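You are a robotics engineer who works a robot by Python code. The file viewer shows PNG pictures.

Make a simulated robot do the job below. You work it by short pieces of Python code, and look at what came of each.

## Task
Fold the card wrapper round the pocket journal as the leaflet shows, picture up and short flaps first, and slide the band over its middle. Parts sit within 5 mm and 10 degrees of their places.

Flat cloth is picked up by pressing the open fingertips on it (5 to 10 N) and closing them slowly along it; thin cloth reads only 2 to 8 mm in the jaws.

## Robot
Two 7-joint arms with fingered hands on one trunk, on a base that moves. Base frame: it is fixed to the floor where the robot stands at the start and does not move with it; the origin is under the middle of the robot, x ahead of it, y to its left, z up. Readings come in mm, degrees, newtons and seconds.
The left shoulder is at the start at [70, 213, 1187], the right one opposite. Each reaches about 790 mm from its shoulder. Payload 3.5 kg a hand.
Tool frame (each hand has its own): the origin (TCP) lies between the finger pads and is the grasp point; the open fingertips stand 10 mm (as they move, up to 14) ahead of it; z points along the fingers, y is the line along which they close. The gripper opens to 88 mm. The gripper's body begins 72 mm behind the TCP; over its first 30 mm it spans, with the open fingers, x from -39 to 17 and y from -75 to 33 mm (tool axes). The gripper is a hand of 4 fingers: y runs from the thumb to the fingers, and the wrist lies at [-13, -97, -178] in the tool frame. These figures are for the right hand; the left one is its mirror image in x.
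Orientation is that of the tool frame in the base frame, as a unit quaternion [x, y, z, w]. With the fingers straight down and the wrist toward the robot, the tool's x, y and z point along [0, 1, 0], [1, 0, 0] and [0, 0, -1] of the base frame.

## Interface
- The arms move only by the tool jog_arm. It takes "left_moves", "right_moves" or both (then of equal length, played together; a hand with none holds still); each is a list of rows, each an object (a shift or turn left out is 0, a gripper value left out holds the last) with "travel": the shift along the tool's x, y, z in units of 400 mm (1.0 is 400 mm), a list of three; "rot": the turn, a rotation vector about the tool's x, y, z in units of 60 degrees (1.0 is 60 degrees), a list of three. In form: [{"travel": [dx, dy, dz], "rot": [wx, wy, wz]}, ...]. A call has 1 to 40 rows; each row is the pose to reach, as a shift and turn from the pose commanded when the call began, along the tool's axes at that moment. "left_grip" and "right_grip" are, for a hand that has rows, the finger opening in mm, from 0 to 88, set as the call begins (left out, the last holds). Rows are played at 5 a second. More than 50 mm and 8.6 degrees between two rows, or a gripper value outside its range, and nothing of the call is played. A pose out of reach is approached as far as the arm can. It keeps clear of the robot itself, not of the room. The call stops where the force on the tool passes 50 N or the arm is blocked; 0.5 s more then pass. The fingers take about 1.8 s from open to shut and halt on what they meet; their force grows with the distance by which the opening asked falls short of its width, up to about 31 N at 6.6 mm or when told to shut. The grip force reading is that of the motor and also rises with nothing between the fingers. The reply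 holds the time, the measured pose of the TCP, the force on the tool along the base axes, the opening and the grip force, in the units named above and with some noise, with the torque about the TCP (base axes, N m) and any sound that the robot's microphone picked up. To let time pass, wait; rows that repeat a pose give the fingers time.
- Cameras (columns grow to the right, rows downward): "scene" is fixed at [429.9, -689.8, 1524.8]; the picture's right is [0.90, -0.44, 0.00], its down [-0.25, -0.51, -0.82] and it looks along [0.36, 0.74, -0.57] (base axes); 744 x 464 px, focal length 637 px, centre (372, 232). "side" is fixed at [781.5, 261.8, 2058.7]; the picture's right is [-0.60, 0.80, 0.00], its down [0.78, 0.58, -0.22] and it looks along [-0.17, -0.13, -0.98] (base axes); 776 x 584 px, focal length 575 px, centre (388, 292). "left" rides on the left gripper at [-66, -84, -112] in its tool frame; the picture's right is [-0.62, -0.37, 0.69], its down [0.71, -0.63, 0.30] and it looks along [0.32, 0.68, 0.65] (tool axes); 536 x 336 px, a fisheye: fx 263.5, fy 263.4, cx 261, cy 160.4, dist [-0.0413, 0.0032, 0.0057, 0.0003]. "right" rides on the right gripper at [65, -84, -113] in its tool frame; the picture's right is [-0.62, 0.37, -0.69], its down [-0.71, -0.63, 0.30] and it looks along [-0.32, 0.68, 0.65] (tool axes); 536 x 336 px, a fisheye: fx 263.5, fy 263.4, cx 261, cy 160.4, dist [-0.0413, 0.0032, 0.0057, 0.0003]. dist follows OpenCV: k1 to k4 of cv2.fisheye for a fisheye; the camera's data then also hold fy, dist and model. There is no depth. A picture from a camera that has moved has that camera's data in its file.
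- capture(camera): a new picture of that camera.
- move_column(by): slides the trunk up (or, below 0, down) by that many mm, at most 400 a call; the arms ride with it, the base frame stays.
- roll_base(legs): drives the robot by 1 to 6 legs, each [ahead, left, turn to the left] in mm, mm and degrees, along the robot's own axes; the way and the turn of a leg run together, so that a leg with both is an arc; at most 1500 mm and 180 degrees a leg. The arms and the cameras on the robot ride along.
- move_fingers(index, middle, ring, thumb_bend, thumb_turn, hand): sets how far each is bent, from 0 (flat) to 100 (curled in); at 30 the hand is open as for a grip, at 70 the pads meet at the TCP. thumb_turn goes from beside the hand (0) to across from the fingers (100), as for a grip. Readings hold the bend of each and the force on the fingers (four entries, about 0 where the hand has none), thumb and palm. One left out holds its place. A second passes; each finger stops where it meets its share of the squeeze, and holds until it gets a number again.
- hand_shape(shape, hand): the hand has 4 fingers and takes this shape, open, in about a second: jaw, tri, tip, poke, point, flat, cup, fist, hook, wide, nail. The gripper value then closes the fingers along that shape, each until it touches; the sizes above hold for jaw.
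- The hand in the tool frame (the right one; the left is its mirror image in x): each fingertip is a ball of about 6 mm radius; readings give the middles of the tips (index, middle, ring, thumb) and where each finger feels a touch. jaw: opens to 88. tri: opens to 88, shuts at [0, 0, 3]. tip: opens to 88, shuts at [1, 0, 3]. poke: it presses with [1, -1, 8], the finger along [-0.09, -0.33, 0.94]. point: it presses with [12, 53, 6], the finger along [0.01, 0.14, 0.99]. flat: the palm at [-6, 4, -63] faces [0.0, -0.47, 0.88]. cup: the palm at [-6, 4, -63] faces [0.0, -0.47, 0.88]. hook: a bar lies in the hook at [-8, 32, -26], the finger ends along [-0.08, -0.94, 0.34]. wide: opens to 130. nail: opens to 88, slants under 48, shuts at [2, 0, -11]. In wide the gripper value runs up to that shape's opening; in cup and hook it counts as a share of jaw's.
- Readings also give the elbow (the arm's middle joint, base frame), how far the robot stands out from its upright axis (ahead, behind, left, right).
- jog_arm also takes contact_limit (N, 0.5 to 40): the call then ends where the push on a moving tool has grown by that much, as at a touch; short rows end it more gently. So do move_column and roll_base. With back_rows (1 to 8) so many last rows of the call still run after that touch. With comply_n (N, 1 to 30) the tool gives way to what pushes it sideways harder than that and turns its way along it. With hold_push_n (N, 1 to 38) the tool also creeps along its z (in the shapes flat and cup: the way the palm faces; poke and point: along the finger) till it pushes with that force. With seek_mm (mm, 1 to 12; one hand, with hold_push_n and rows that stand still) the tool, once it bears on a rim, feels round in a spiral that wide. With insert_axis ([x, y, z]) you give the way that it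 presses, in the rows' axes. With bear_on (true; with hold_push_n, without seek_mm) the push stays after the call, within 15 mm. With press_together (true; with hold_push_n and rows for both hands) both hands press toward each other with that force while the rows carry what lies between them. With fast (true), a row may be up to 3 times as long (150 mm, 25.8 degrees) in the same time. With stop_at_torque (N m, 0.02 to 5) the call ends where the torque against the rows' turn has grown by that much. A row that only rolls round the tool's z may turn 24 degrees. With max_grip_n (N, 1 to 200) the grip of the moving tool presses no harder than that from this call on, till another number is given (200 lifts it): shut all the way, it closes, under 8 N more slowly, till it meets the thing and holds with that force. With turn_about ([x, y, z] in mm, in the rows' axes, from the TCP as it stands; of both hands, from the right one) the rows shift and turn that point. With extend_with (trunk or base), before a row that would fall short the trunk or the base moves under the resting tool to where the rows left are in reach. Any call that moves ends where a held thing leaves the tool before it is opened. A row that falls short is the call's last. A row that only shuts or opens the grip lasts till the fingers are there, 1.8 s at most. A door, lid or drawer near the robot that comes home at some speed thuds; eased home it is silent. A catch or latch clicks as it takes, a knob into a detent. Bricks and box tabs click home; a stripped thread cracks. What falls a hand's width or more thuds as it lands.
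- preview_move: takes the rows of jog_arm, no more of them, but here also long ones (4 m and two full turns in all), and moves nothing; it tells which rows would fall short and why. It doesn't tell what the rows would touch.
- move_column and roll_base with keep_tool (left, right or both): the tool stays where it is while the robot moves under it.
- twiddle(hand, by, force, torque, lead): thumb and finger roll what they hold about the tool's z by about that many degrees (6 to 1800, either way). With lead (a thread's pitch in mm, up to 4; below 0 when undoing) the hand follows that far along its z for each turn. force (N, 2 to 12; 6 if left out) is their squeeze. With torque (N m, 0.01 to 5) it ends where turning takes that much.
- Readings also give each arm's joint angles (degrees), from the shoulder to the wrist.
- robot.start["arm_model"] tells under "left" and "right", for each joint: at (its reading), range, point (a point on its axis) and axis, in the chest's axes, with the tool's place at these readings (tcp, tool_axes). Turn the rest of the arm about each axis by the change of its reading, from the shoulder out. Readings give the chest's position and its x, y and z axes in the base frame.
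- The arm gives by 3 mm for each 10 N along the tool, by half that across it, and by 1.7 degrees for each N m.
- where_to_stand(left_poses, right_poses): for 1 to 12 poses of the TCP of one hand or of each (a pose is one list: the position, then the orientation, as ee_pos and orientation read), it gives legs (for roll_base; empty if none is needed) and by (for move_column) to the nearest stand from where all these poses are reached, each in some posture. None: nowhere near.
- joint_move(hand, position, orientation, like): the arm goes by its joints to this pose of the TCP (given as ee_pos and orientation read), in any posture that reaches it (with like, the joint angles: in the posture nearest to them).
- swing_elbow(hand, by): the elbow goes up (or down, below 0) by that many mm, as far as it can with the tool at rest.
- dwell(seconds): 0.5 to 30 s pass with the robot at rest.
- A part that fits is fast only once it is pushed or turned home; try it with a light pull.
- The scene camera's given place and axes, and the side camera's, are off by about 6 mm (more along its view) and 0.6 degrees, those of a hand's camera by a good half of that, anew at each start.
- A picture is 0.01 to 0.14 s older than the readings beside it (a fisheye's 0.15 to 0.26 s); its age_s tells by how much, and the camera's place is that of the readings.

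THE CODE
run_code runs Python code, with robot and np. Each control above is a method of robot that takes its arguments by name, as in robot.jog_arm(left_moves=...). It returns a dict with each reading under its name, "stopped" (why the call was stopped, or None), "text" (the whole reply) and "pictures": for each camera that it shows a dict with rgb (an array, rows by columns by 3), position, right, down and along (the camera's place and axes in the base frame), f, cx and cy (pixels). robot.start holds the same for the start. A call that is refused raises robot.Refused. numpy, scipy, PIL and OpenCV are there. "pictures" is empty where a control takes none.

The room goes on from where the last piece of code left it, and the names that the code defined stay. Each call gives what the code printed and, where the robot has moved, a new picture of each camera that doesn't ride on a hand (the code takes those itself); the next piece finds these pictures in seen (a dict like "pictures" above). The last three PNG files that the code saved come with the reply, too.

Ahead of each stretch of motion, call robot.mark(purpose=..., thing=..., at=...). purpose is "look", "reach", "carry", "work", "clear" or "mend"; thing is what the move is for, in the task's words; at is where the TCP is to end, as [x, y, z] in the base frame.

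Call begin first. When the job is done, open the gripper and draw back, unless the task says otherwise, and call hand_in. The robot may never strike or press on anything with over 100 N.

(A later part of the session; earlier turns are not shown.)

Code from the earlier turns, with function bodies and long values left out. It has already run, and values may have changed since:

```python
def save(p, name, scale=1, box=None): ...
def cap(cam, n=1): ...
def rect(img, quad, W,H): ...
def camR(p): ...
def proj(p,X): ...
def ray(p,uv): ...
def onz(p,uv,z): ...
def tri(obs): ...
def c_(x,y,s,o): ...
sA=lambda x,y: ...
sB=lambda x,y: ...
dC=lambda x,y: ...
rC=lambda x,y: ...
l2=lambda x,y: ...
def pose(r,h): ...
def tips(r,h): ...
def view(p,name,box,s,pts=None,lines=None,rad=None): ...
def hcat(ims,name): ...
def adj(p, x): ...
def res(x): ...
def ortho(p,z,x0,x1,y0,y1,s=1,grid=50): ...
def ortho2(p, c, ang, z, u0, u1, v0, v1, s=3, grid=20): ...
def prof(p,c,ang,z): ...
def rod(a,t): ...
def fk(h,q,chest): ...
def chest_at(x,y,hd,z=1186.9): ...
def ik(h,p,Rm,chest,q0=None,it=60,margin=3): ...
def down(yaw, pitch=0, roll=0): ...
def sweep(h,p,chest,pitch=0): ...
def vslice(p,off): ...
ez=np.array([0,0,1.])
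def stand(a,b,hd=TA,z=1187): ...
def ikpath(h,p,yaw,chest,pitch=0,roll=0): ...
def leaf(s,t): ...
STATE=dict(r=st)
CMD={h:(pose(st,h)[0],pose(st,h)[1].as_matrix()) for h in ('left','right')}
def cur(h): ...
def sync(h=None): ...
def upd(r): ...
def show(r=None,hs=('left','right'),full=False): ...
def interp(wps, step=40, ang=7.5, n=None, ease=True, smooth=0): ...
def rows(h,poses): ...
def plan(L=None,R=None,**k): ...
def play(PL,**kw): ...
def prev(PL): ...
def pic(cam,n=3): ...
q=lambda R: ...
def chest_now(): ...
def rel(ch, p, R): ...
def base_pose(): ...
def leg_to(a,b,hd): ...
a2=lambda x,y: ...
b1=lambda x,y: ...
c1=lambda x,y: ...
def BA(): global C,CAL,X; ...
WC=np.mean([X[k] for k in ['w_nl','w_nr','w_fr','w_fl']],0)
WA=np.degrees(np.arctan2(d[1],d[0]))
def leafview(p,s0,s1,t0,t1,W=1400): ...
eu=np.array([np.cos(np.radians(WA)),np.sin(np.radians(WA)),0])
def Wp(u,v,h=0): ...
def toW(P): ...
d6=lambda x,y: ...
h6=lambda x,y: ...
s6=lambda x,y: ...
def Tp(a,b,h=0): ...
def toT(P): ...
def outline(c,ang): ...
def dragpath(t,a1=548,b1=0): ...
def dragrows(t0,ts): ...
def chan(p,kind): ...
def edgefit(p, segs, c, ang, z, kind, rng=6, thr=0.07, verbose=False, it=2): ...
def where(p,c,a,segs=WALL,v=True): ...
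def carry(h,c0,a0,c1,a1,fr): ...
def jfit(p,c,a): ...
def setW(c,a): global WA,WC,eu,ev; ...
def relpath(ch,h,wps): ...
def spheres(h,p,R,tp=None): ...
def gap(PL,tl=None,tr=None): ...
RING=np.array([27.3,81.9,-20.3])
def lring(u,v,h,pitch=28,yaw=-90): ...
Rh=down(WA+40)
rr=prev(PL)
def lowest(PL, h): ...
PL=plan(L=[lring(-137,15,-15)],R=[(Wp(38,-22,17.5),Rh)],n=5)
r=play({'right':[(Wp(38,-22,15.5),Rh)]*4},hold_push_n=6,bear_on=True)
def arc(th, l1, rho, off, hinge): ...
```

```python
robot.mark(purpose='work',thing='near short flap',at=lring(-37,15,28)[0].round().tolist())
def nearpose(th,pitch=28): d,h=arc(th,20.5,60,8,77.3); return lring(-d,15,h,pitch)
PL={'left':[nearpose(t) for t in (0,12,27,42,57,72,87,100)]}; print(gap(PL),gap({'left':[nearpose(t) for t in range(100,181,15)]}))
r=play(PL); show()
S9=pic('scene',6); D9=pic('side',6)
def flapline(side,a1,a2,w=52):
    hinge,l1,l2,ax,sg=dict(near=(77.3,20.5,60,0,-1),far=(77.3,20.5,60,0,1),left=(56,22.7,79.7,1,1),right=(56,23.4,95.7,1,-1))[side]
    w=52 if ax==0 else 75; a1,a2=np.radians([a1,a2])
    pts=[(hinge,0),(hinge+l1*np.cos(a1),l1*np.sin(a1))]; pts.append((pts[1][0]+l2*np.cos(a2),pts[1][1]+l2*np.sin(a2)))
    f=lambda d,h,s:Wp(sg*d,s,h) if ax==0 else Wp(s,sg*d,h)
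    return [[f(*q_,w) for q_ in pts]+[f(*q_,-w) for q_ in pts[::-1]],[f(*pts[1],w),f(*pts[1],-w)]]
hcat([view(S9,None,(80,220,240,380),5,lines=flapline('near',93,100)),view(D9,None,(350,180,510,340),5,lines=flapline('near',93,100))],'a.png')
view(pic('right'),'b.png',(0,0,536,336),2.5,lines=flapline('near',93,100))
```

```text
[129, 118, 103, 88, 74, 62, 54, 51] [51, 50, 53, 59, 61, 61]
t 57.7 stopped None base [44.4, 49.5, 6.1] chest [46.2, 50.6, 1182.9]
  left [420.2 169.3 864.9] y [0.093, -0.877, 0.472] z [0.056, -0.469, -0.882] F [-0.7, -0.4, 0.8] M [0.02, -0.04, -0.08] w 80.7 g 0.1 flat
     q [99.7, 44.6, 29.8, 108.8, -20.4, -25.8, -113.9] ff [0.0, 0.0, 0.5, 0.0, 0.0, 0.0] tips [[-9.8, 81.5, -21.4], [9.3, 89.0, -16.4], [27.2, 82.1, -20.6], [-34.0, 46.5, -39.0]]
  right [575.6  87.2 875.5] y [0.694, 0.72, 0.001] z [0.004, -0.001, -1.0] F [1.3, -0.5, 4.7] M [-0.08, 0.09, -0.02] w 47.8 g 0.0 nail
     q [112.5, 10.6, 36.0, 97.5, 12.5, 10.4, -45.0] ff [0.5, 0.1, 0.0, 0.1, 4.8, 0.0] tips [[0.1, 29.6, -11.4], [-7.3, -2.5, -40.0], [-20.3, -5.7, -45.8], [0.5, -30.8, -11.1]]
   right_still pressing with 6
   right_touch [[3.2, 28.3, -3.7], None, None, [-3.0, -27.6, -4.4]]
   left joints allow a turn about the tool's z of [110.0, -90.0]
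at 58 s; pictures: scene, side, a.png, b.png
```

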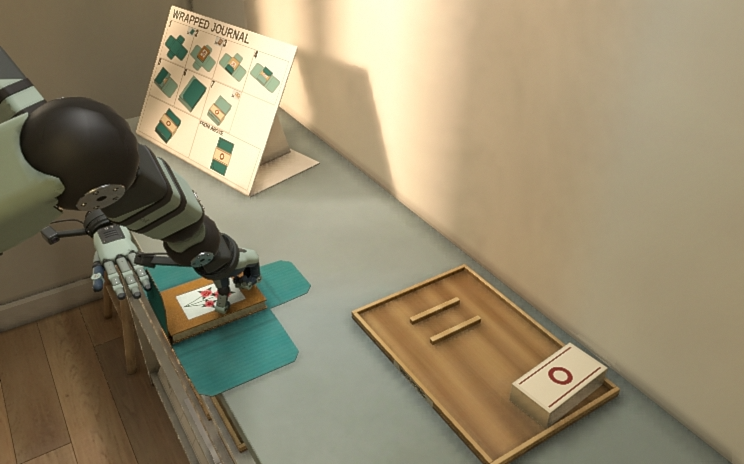

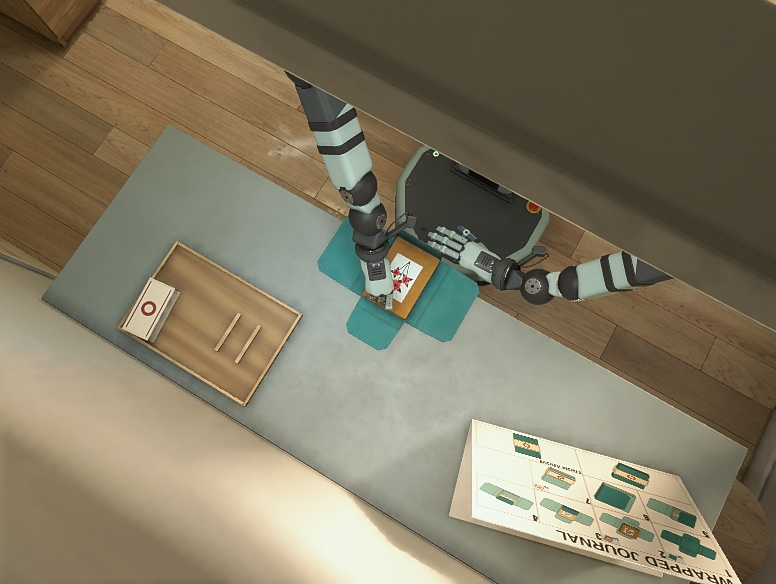

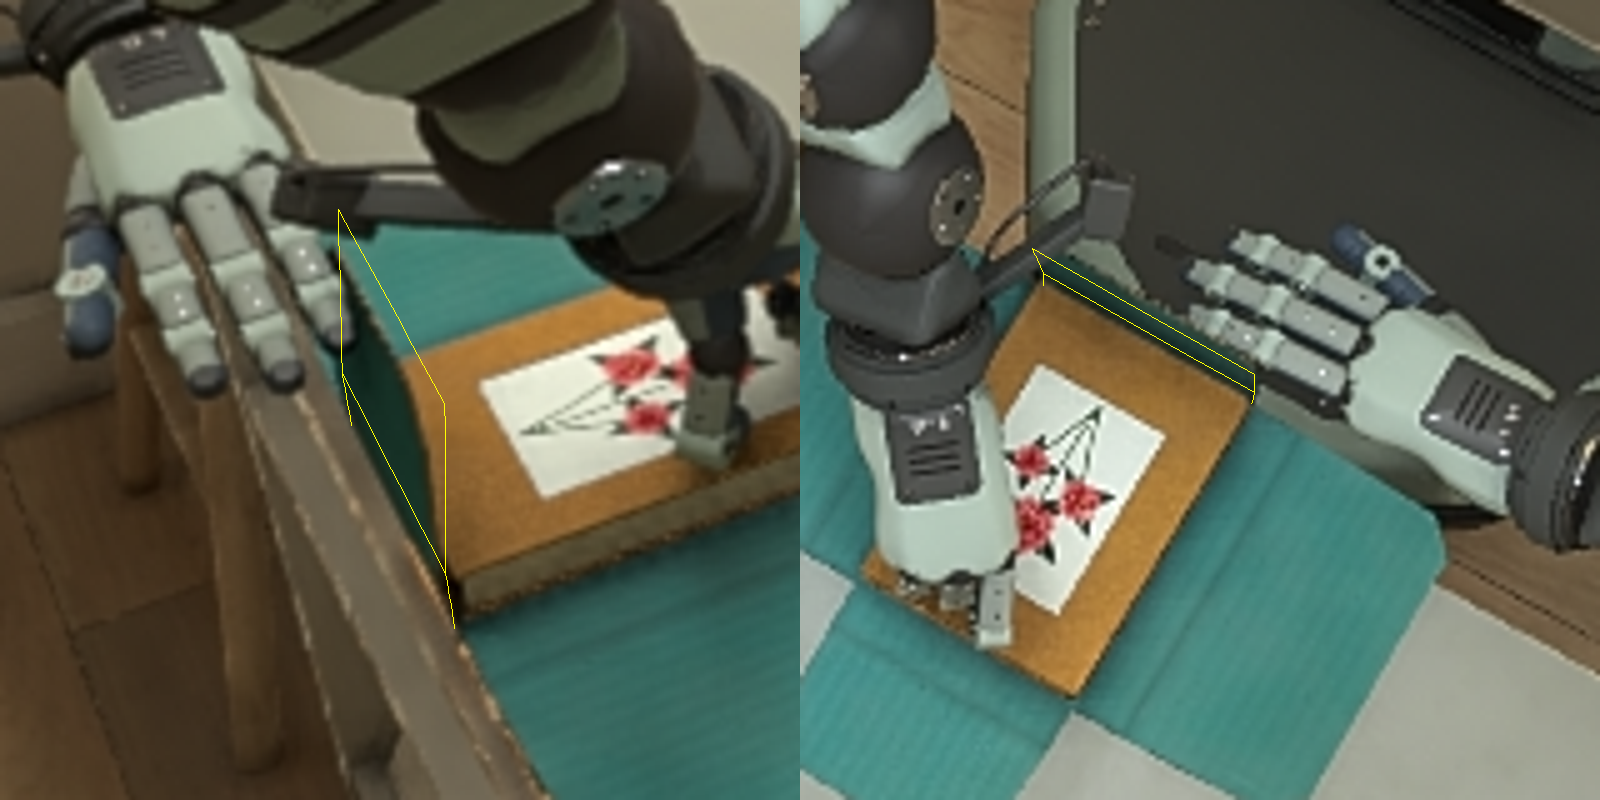

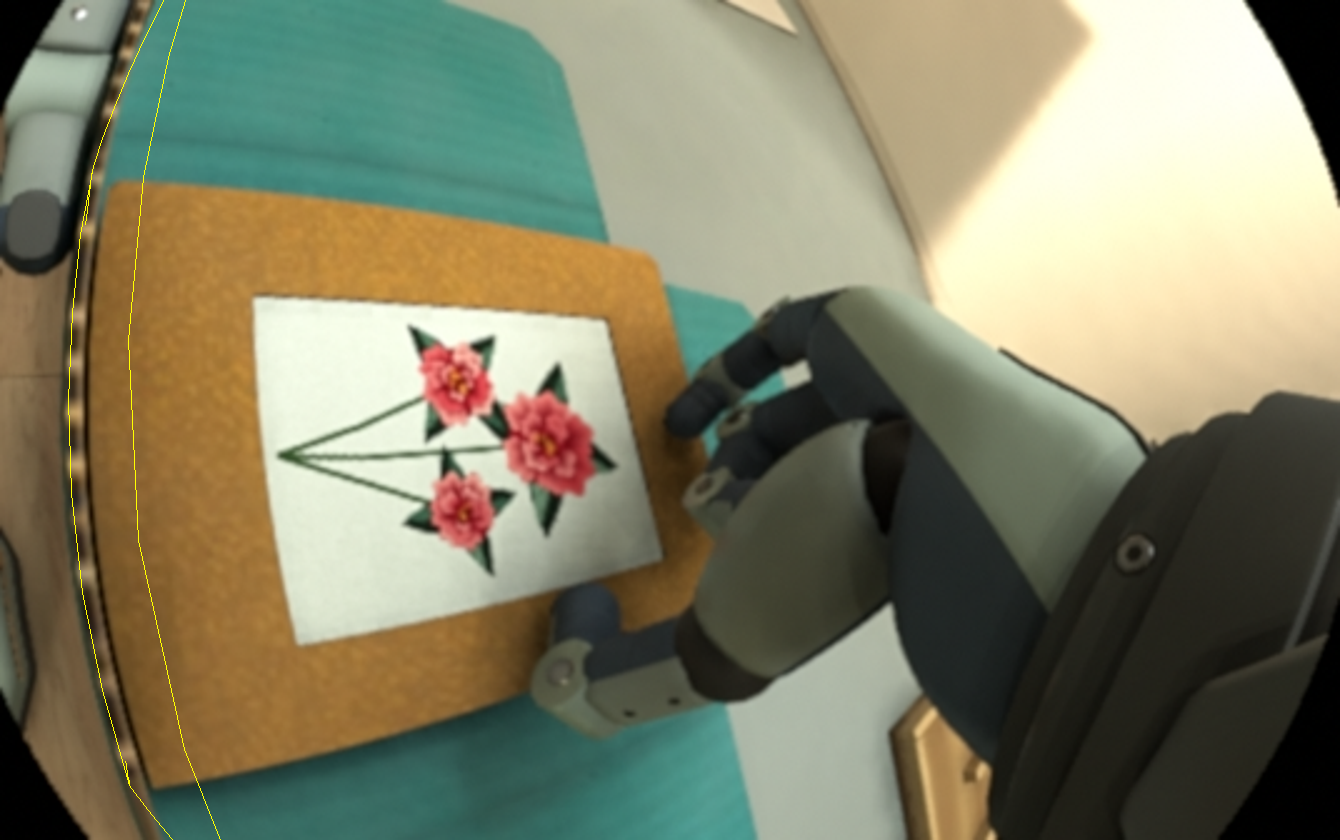

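```python
PL={'left':[nearpose(t,p_) for t,p_ in ((110,28),(125,27),(140,26),(155,24),(167,23),(175,22))]}
r=play(PL); show(hs=['left'])
r=play({'left':[lring(-36.5,15,h,22) for h in (30,28.5,27,25.5,24,22.5)]},contact_limit=5); show(); print(toW(tips(r,'left')))
S9=pic('scene',6); D9=pic('side',6)
hcat([view(S9,None,(100,230,260,390),5,lines=flapline('near',93,180)),view(D9,None,(350,180,510,340),5,lines=flapline('near',93,180))],'a.png')
view(pic('right'),'b.png',(0,0,536,336),2.5,lines=flapline('near',93,180))
```

```text
t 59.5 stopped None base [44.4, 49.5, 6.1] chest [46.0, 50.6, 1183.0]
  left [460.8 180.1 843.8] y [0.096, -0.921, 0.377] z [0.041, -0.375, -0.926] F [-0.3, -0.5, 0.4] M [0.0, -0.03, -0.06] w 80.7 g 0.1 flat
     q [98.6, 38.4, 31.1, 98.8, -17.9, -27.8, -109.4] ff [0.0, 0.1, 1.0, 0.0, 0.0, 0.0] tips [[-9.8, 81.5, -21.4], [9.3, 89.0, -16.4], [28.2, 82.5, -19.8], [-34.0, 46.5, -39.0]]
   left_touch [None, None, [28.6, 81.5, -16.0], None]
   right_still pressing with 6
   right_touch [None, None, None, [-2.9, -27.5, -4.3]]
   left joints allow a turn about the tool's z of [120.0, -90.0]
t 61.3 stopped None base [44.4, 49.5, 6.1] chest [46.1, 50.6, 1183.0]
  left [461.2 179.6 835.5] y [0.1, -0.92, 0.379] z [0.042, -0.377, -0.925] F [-0.2, 1.2, 3.1] M [-0.19, -0.04, 0.03] w 80.7 g 0.0 flat
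     q [96.8, 37.9, 31.3, 97.4, -18.8, -28.0, -109.6] ff [0.6, 1.2, 1.3, 0.0, 0.1, 0.0] tips [[-9.8, 81.5, -21.4], [9.2, 89.9, -17.7], [26.8, 82.3, -19.8], [-34.0, 46.5, -39.0]]
  right [574.8  86.  875.4] y [0.694, 0.72, 0.002] z [0.006, -0.002, -1.0] F [1.4, -0.5, 5.7] M [-0.12, 0.08, 0.01] w 47.7 g 0.0 nail
     q [112.5, 10.6, 36.0, 97.6, 12.4, 10.4, -45.1] ff [0.5, 0.0, 0.0, 0.0, 5.2, 0.0] tips [[-0.2, 30.4, -10.3], [-7.3, -2.5, -40.0], [-20.3, -5.7, -45.8], [-0.4, -29.8, -10.9]]
   left_touch [[-9.1, 79.1, -16.4], [8.7, 88.2, -13.3], [27.3, 80.9, -16.4], None]
   right_still pressing with 6
   right_touch [[2.9, 28.2, -3.7], None, None, [-3.1, -26.5, -4.0]]
   left joints allow a turn about the tool's z of [120.0, -90.0]
[[-73.7  16.   25. ]
 [-54.7   6.9  24.8]
 [-37.1  14.8  23.8]
 [-98.1  54.9  28. ]]
at 61 s; pictures: scene, side, a.png, b.png
```

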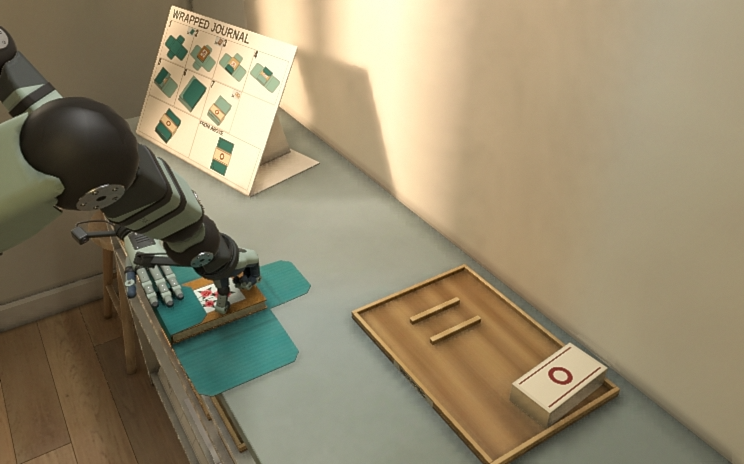

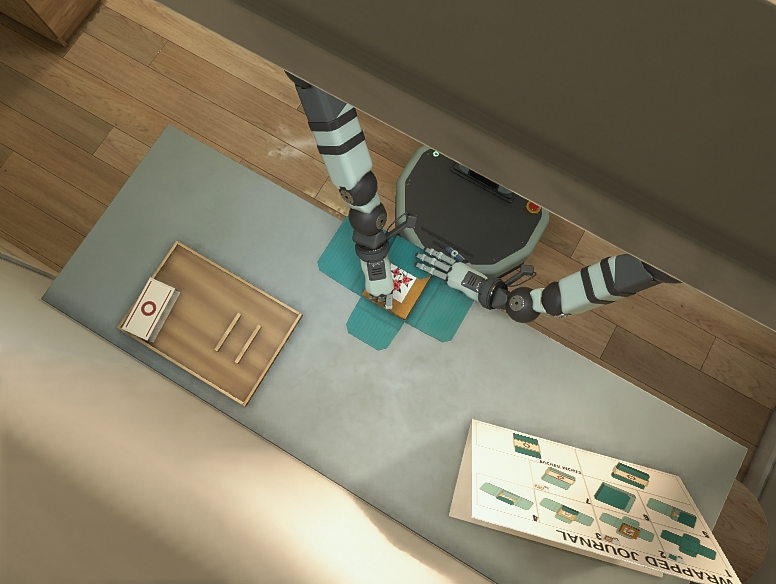

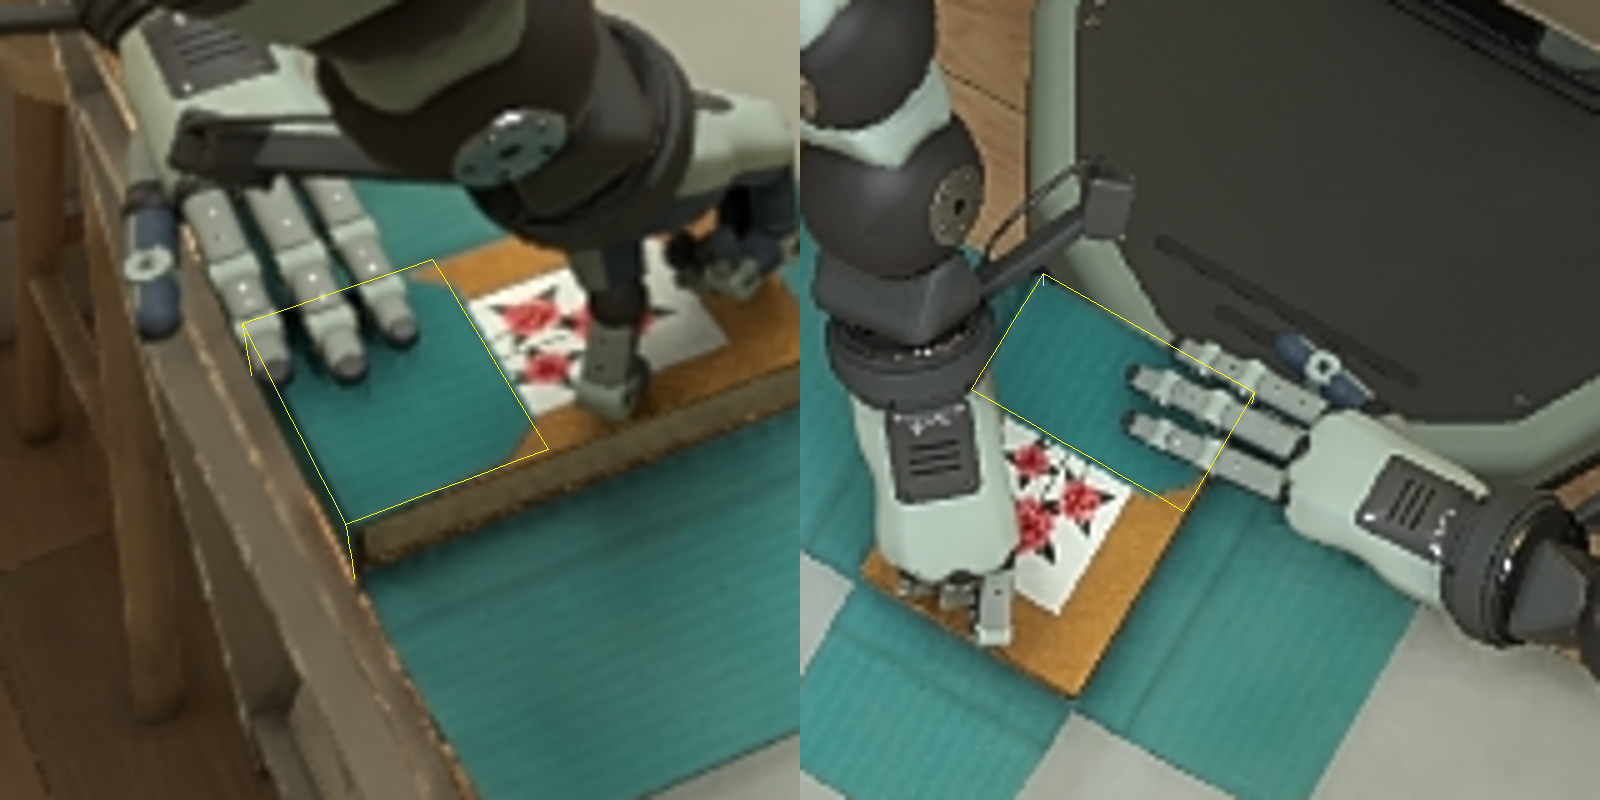

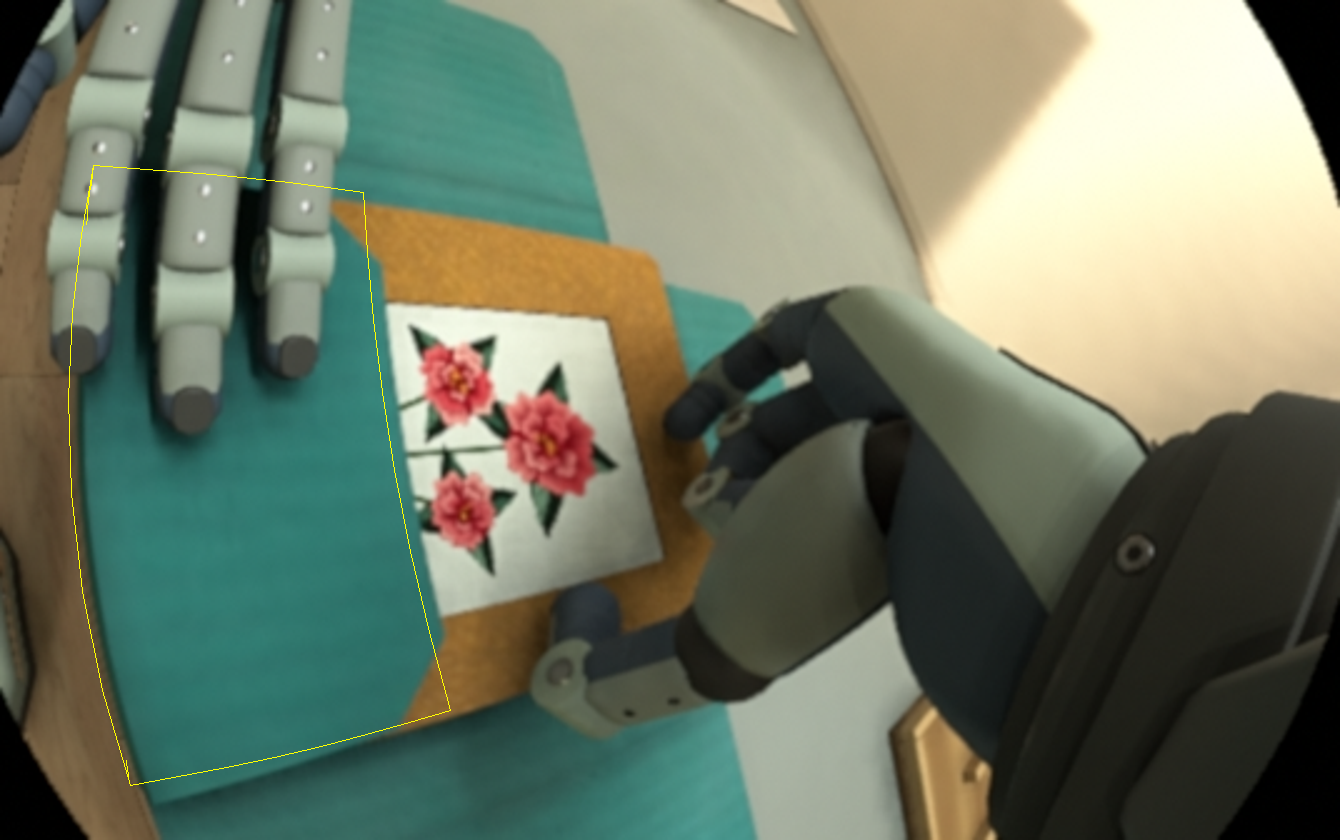

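```python
robot.mark(purpose='reach',thing='near short flap (hold it down)',at=lring(-23,22,24,20)[0].round().tolist())
r=play({'left':[lring(-35,16,30,22),lring(-30,19,37,21),lring(-24,22,39,20)]}); show(hs=['left'])
S9=pic('scene',6); R9=pic('right',6)
view(S9,'a.png',(120,260,240,370),8,lines=flapline('near',95,180))
view(R9,'b.png',(0,0,536,336),2.5,lines=flapline('near',95,180))
```

```text
t 62.4 stopped None base [44.4, 49.5, 6.1] chest [45.6, 51.2, 1188.4]
  left [471.7 190.5 853.1] y [0.096, -0.935, 0.341] z [0.039, -0.339, -0.94] F [0.1, -0.1, 1.7] M [-0.01, -0.02, -0.01] w 0.0 g 0.0 flat
     q [99.9, 38.9, 32.6, 97.5, -14.0, -29.5, -109.2] ff [0.0, 0.0, 0.6, 0.0, 0.0, 0.1] tips [[-10.0, 79.8, -19.6], [9.7, 86.9, -13.1], [27.9, 80.6, -16.7], [-34.0, 46.5, -39.0]]
   left_touch [None, None, [28.3, 77.6, -13.1], None]
   right_still pressing with 6
   right_touch [None, None, None, [-3.4, -26.9, -4.1]]
   left joints allow a turn about the tool's z of [120.0, -320.0]
at 62 s; pictures: scene, side, a.png, b.png
```

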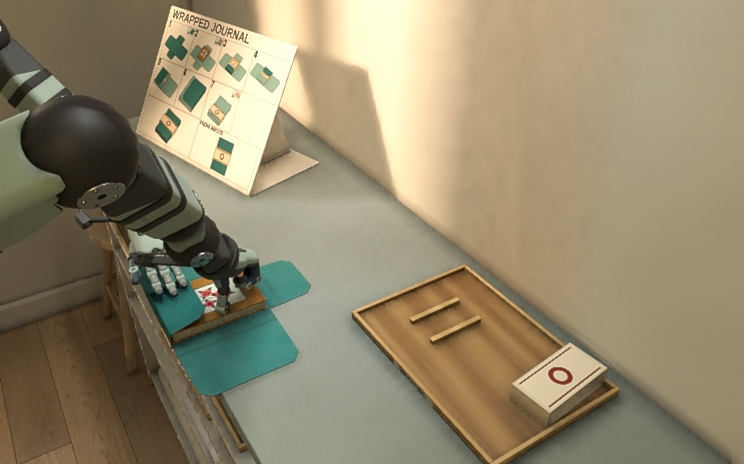

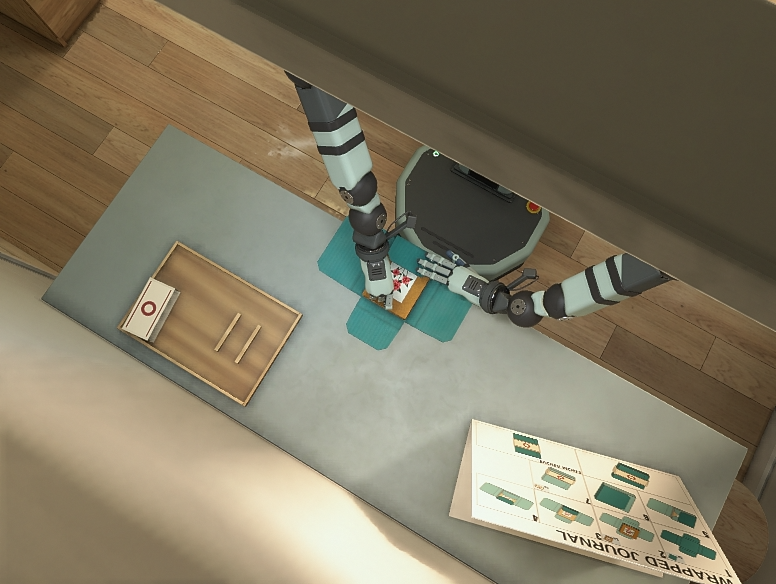

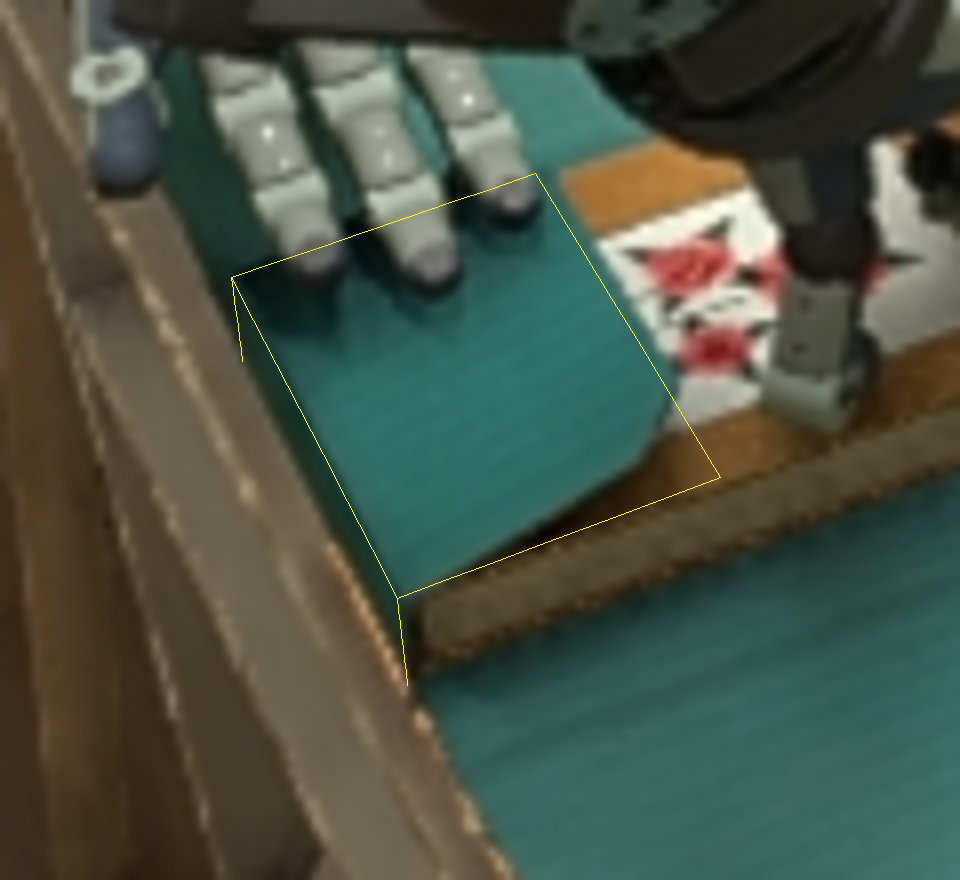

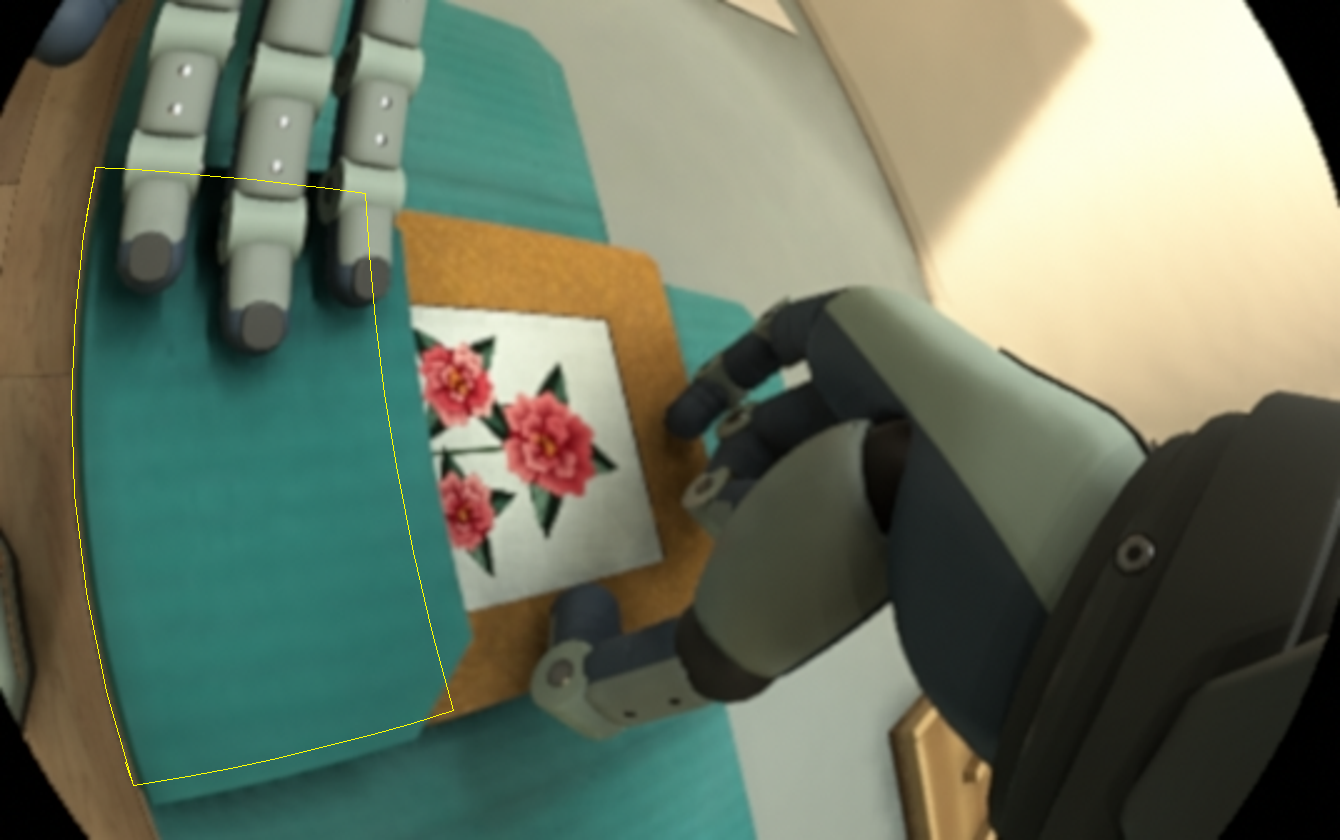

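```python
r=play({'left':[lring(-22.5,22,33,20),lring(-22,22,28.5,20)]+[lring(-22,22,27,20)]*3},hold_push_n=6,bear_on=True); show(hs=['left']); print(toW(tips(r,'left')))
NAIL=np.array([1.5,27.5,-3.8])
def rnail(u,v,h,pitch=-8,yaw=0,roll=0): R_=down(WA+yaw,pitch,roll); return (Wp(u,v,h)-R_@NAIL,R_)
robot.mark(purpose='reach',thing='far short flap',at=rnail(162,-25,-1)[0].round().tolist())
sync('right'); p,R_=CMD['right']
PL=plan(R=[(p+14*ez+3*eu,R_),rnail(120,-20,38,-4,18),rnail(160,-25,24,-8,2),rnail(165,-25,7)],step=25,smooth=1); print(gap(PL),lowest(PL,'right')); rr=prev(PL)
if 'short' not in rr['text']:
    r=play(PL); show(); sync('right'); print(toW(cur('right')[0]+cur('right')[1]@NAIL))
    S9=pic('scene',8); R9=pic('right',6)
    view(S9,'a.png',(230,220,340,320),10,tips(r,'right'),lines=[outline(WC,WA)],rad=5)
    view(R9,'b.png',(100,60,400,300),4,tips(r,'right'),lines=[outline(WC,WA)],rad=5)
```

```text
t 63.9 stopped None base [44.4, 49.5, 6.1] chest [45.3, 51.4, 1188.5]
  left [473.8 191.8 838.3] y [0.096, -0.932, 0.349] z [0.04, -0.347, -0.937] F [-0.4, 0.9, 3.7] M [-0.29, -0.08, -0.04] w 0.0 g 0.1 flat
     q [96.7, 38.0, 32.9, 94.5, -15.8, -30.1, -109.8] ff [2.5, 0.3, 1.1, 0.0, 0.0, 0.0] tips [[-10.1, 80.9, -21.8], [9.1, 90.4, -18.5], [26.7, 83.1, -20.9], [-34.0, 46.5, -39.0]]
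   left_mean force [-0.31, 0.71, 3.01]
   left_still pressing with 6
   left_touch [[-9.8, 80.0, -17.5], [9.9, 88.8, -13.1], [26.9, 81.5, -16.0], None]
   right_mean force [0.23, 0.27, 6.44]
   right_still pressing with 6
   right_touch [None, None, None, [-3.2, -27.3, -4.2]]
   left joints allow a turn about the tool's z of [120.0, -320.0]
[[-60.6  25.9  25.7]
 [-41.4  15.9  26. ]
 [-23.8  23.6  25.8]
 [-84.6  64.2  29.7]]
[66, 72, 82, 92, 103, 110, 112, 108] [27, 32, 34, 35, 32, 26, 16, 6]
every row is in reach
right fingertips at the last pose, as now bent (base frame): [[703.0, 94.0, 871.0], [675.0, 84.0, 904.0], [675.0, 70.0, 911.0], [643.0, 88.0, 880.0]]
t 66.0 stopped None base [44.4, 49.5, 6.1] chest [46.6, 52.0, 1187.5]
  left [475.  191.9 836.5] y [0.095, -0.929, 0.359] z [0.046, -0.356, -0.933] F [-0.2, 2.0, 6.1] M [-0.59, -0.11, 0.02] w 0.0 g 0.0 flat
     q [96.0, 38.0, 33.1, 94.0, -16.4, -30.4, -110.0] ff [1.6, 3.8, 1.2, 0.0, 0.0, 0.1] tips [[-9.9, 81.8, -21.6], [9.0, 91.1, -17.7], [28.2, 83.4, -20.8], [-34.0, 46.5, -39.0]]
  right [673.1  92.1 865.1] y [0.984, 0.101, -0.148] z [-0.148, -0.012, -0.989] F [-0.3, -0.2, -0.6] M [-0.02, 0.0, 0.05] w 48.2 g 0.0 nail
     q [100.7, -7.0, 38.8, 56.5, 39.1, -8.1, -13.7] ff [0.1, 0.0, 0.0, 0.1, 0.1, 0.0] tips [[-0.2, 30.4, -10.3], [-7.3, -2.5, -40.0], [-20.3, -5.7, -45.8], [0.4, -29.7, -10.4]]
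   left_still pressing with 6
   left_touch [[-9.6, 80.5, -18.0], [9.1, 89.7, -14.1], [27.0, 81.3, -17.0], None]
   right joints allow a turn about the tool's z of [20.0, -70.0]
[165.3 -24.2   3.6]
at 66 s; pictures: scene, side, a.png, b.png
```

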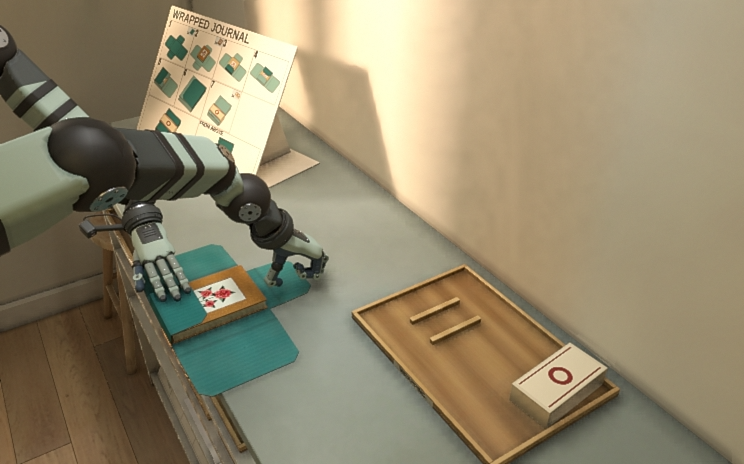

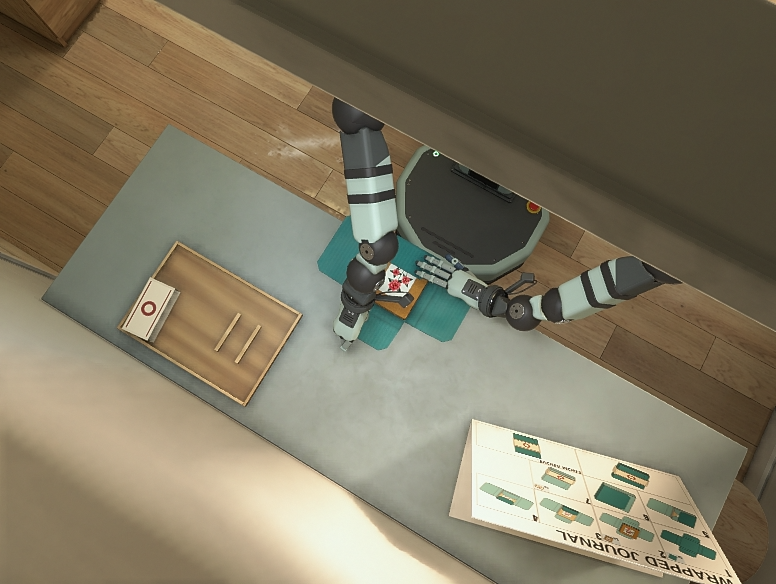

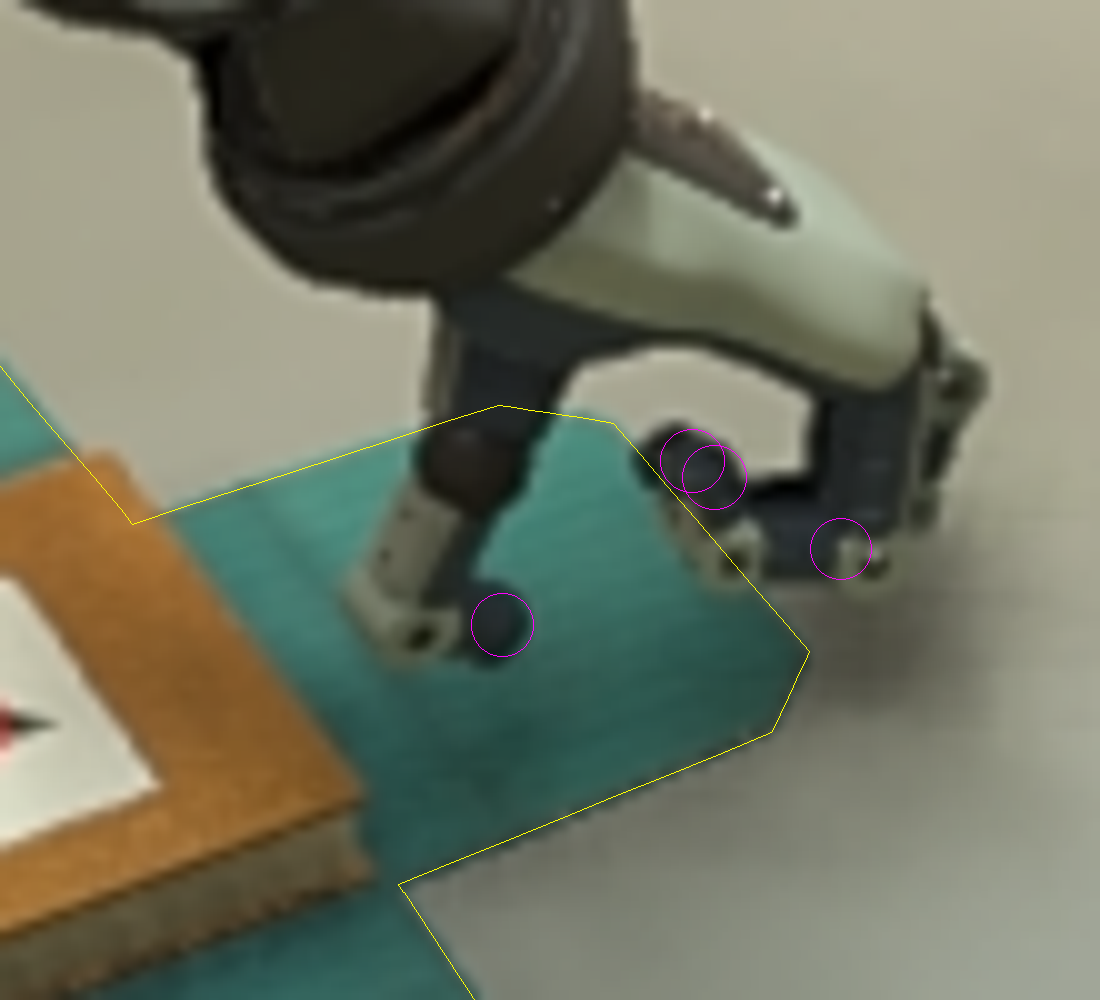

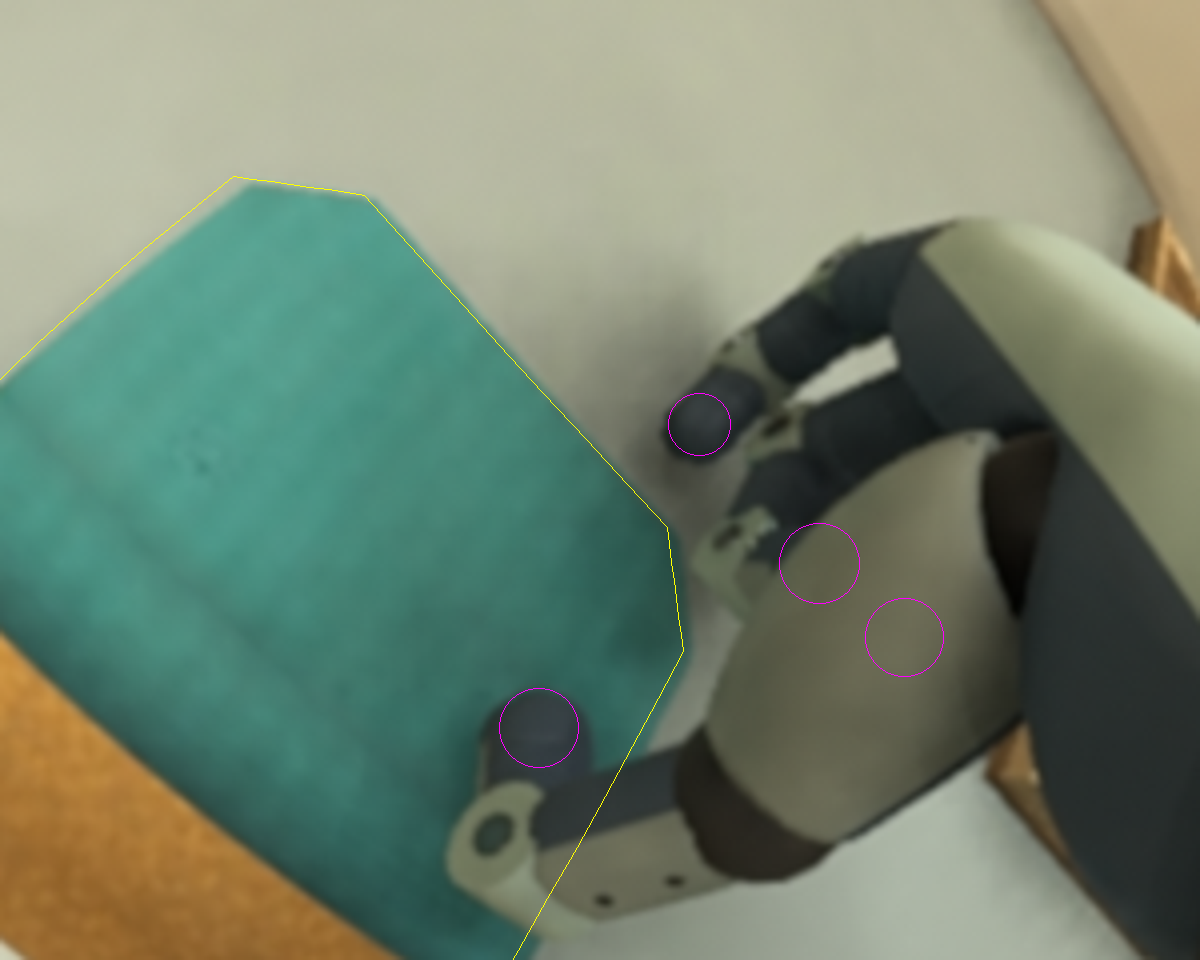

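```python
robot.mark(purpose='work',thing='far short flap',at=rnail(35,-38,22,0)[0].round().tolist())
r=play({'right':[rnail(u,-25,h) for u,h in ((164.5,2),(164,0.5),(163.5,-1),(163.5,-2.5),(163.5,-4))]},contact_limit=2); show(hs=['right'])
def nailW(): p,R_=cur('right'); return toW(p+R_@NAIL)
print(nailW())
p,R_=CMD['right']; u0=nailW()[0]
r=play({'right':[(p+eu*(u-u0),R_) for u in (163,161.5,160,158.8,157.6,156.6,156.6,156.6)]},hold_push_n=2.5); show(); print(nailW())
S9=pic('scene',8); R9=pic('right',6)
view(S9,'a.png',(230,220,340,320),10,tips(r,'right'),lines=[outline(WC,WA)],rad=5)
view(R9,'b.png',(170,90,330,220),8,tips(r,'right'),lines=[outline(WC,WA)],rad=5)
```

```text
t 67.6 stopped stopped in row 5 (right hand): the force on the tool changed by as much as was asked; the commanded pose now lies on the row's line, as far along as the tool got base [44.4, 49.5, 6.1] chest [47.0, 51.6, 1187.4]
  right [670.   90.9 859.4] y [0.985, 0.099, -0.143] z [-0.142, -0.017, -0.99] F [0.3, 0.4, 0.4] M [0.01, -0.02, 0.02] w 48.0 g 0.1 nail
     q [100.6, -6.8, 38.6, 57.8, 38.9, -6.7, -13.2] ff [0.1, 0.1, 0.0, 0.2, 0.0, 0.1] tips [[0.1, 28.6, -10.4], [-7.3, -2.5, -40.0], [-20.3, -5.7, -45.8], [0.4, -29.7, -10.4]]
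   left_still pressing with 6
   left_touch [None, [9.0, 88.6, -12.9], [26.3, 79.6, -16.1], None]
   right joints allow a turn about the tool's z of [20.0, -70.0]
   stopped in row 5 (right hand) the force on the tool changed by as much as was asked; the commanded pose now lies on the row's line, as far along as the tool got
[162.1 -25.1  -2. ]
t 69.7 stopped None base [44.4, 49.5, 6.1] chest [47.7, 51.8, 1188.2]
  left [474.8 190.8 836.8] y [0.094, -0.929, 0.357] z [0.044, -0.354, -0.934] F [0.4, -1.1, 6.5] M [-0.42, -0.05, -0.03] w 0.0 g 0.0 flat
     q [96.4, 38.0, 33.0, 94.2, -16.4, -30.3, -109.9] ff [1.5, 4.6, 0.1, 0.0, 0.1, 0.1] tips [[-9.7, 81.3, -20.8], [9.6, 89.4, -17.1], [28.2, 82.8, -21.4], [-34.0, 46.5, -39.0]]
  right [665.5  91.6 859.5] y [0.985, 0.108, -0.133] z [-0.132, -0.016, -0.991] F [2.3, 0.0, 2.9] M [0.03, -0.07, 0.04] w 48.0 g 0.2 nail
     q [101.3, -6.2, 38.9, 60.5, 38.7, -4.8, -12.5] ff [3.7, 0.0, 0.0, 0.1, 0.0, 0.0] tips [[0.0, 30.7, -10.8], [-7.3, -2.5, -40.0], [-20.3, -5.7, -45.8], [0.4, -29.7, -10.4]]
   left_mean force [-0.1, 0.1, 5.74]
   left_still pressing with 6
   left_touch [[-10.1, 78.9, -17.1], [10.0, 88.1, -12.9], None, None]
   right_mean force [1.63, 0.2, 2.4]
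   right_touch [[1.6, 29.0, -3.4], None, None, None]
   right joints allow a turn about the tool's z of [30.0, -70.0]
[157.6 -23.7  -1.6]
at 70 s; pictures: scene, side, a.png, b.png
```

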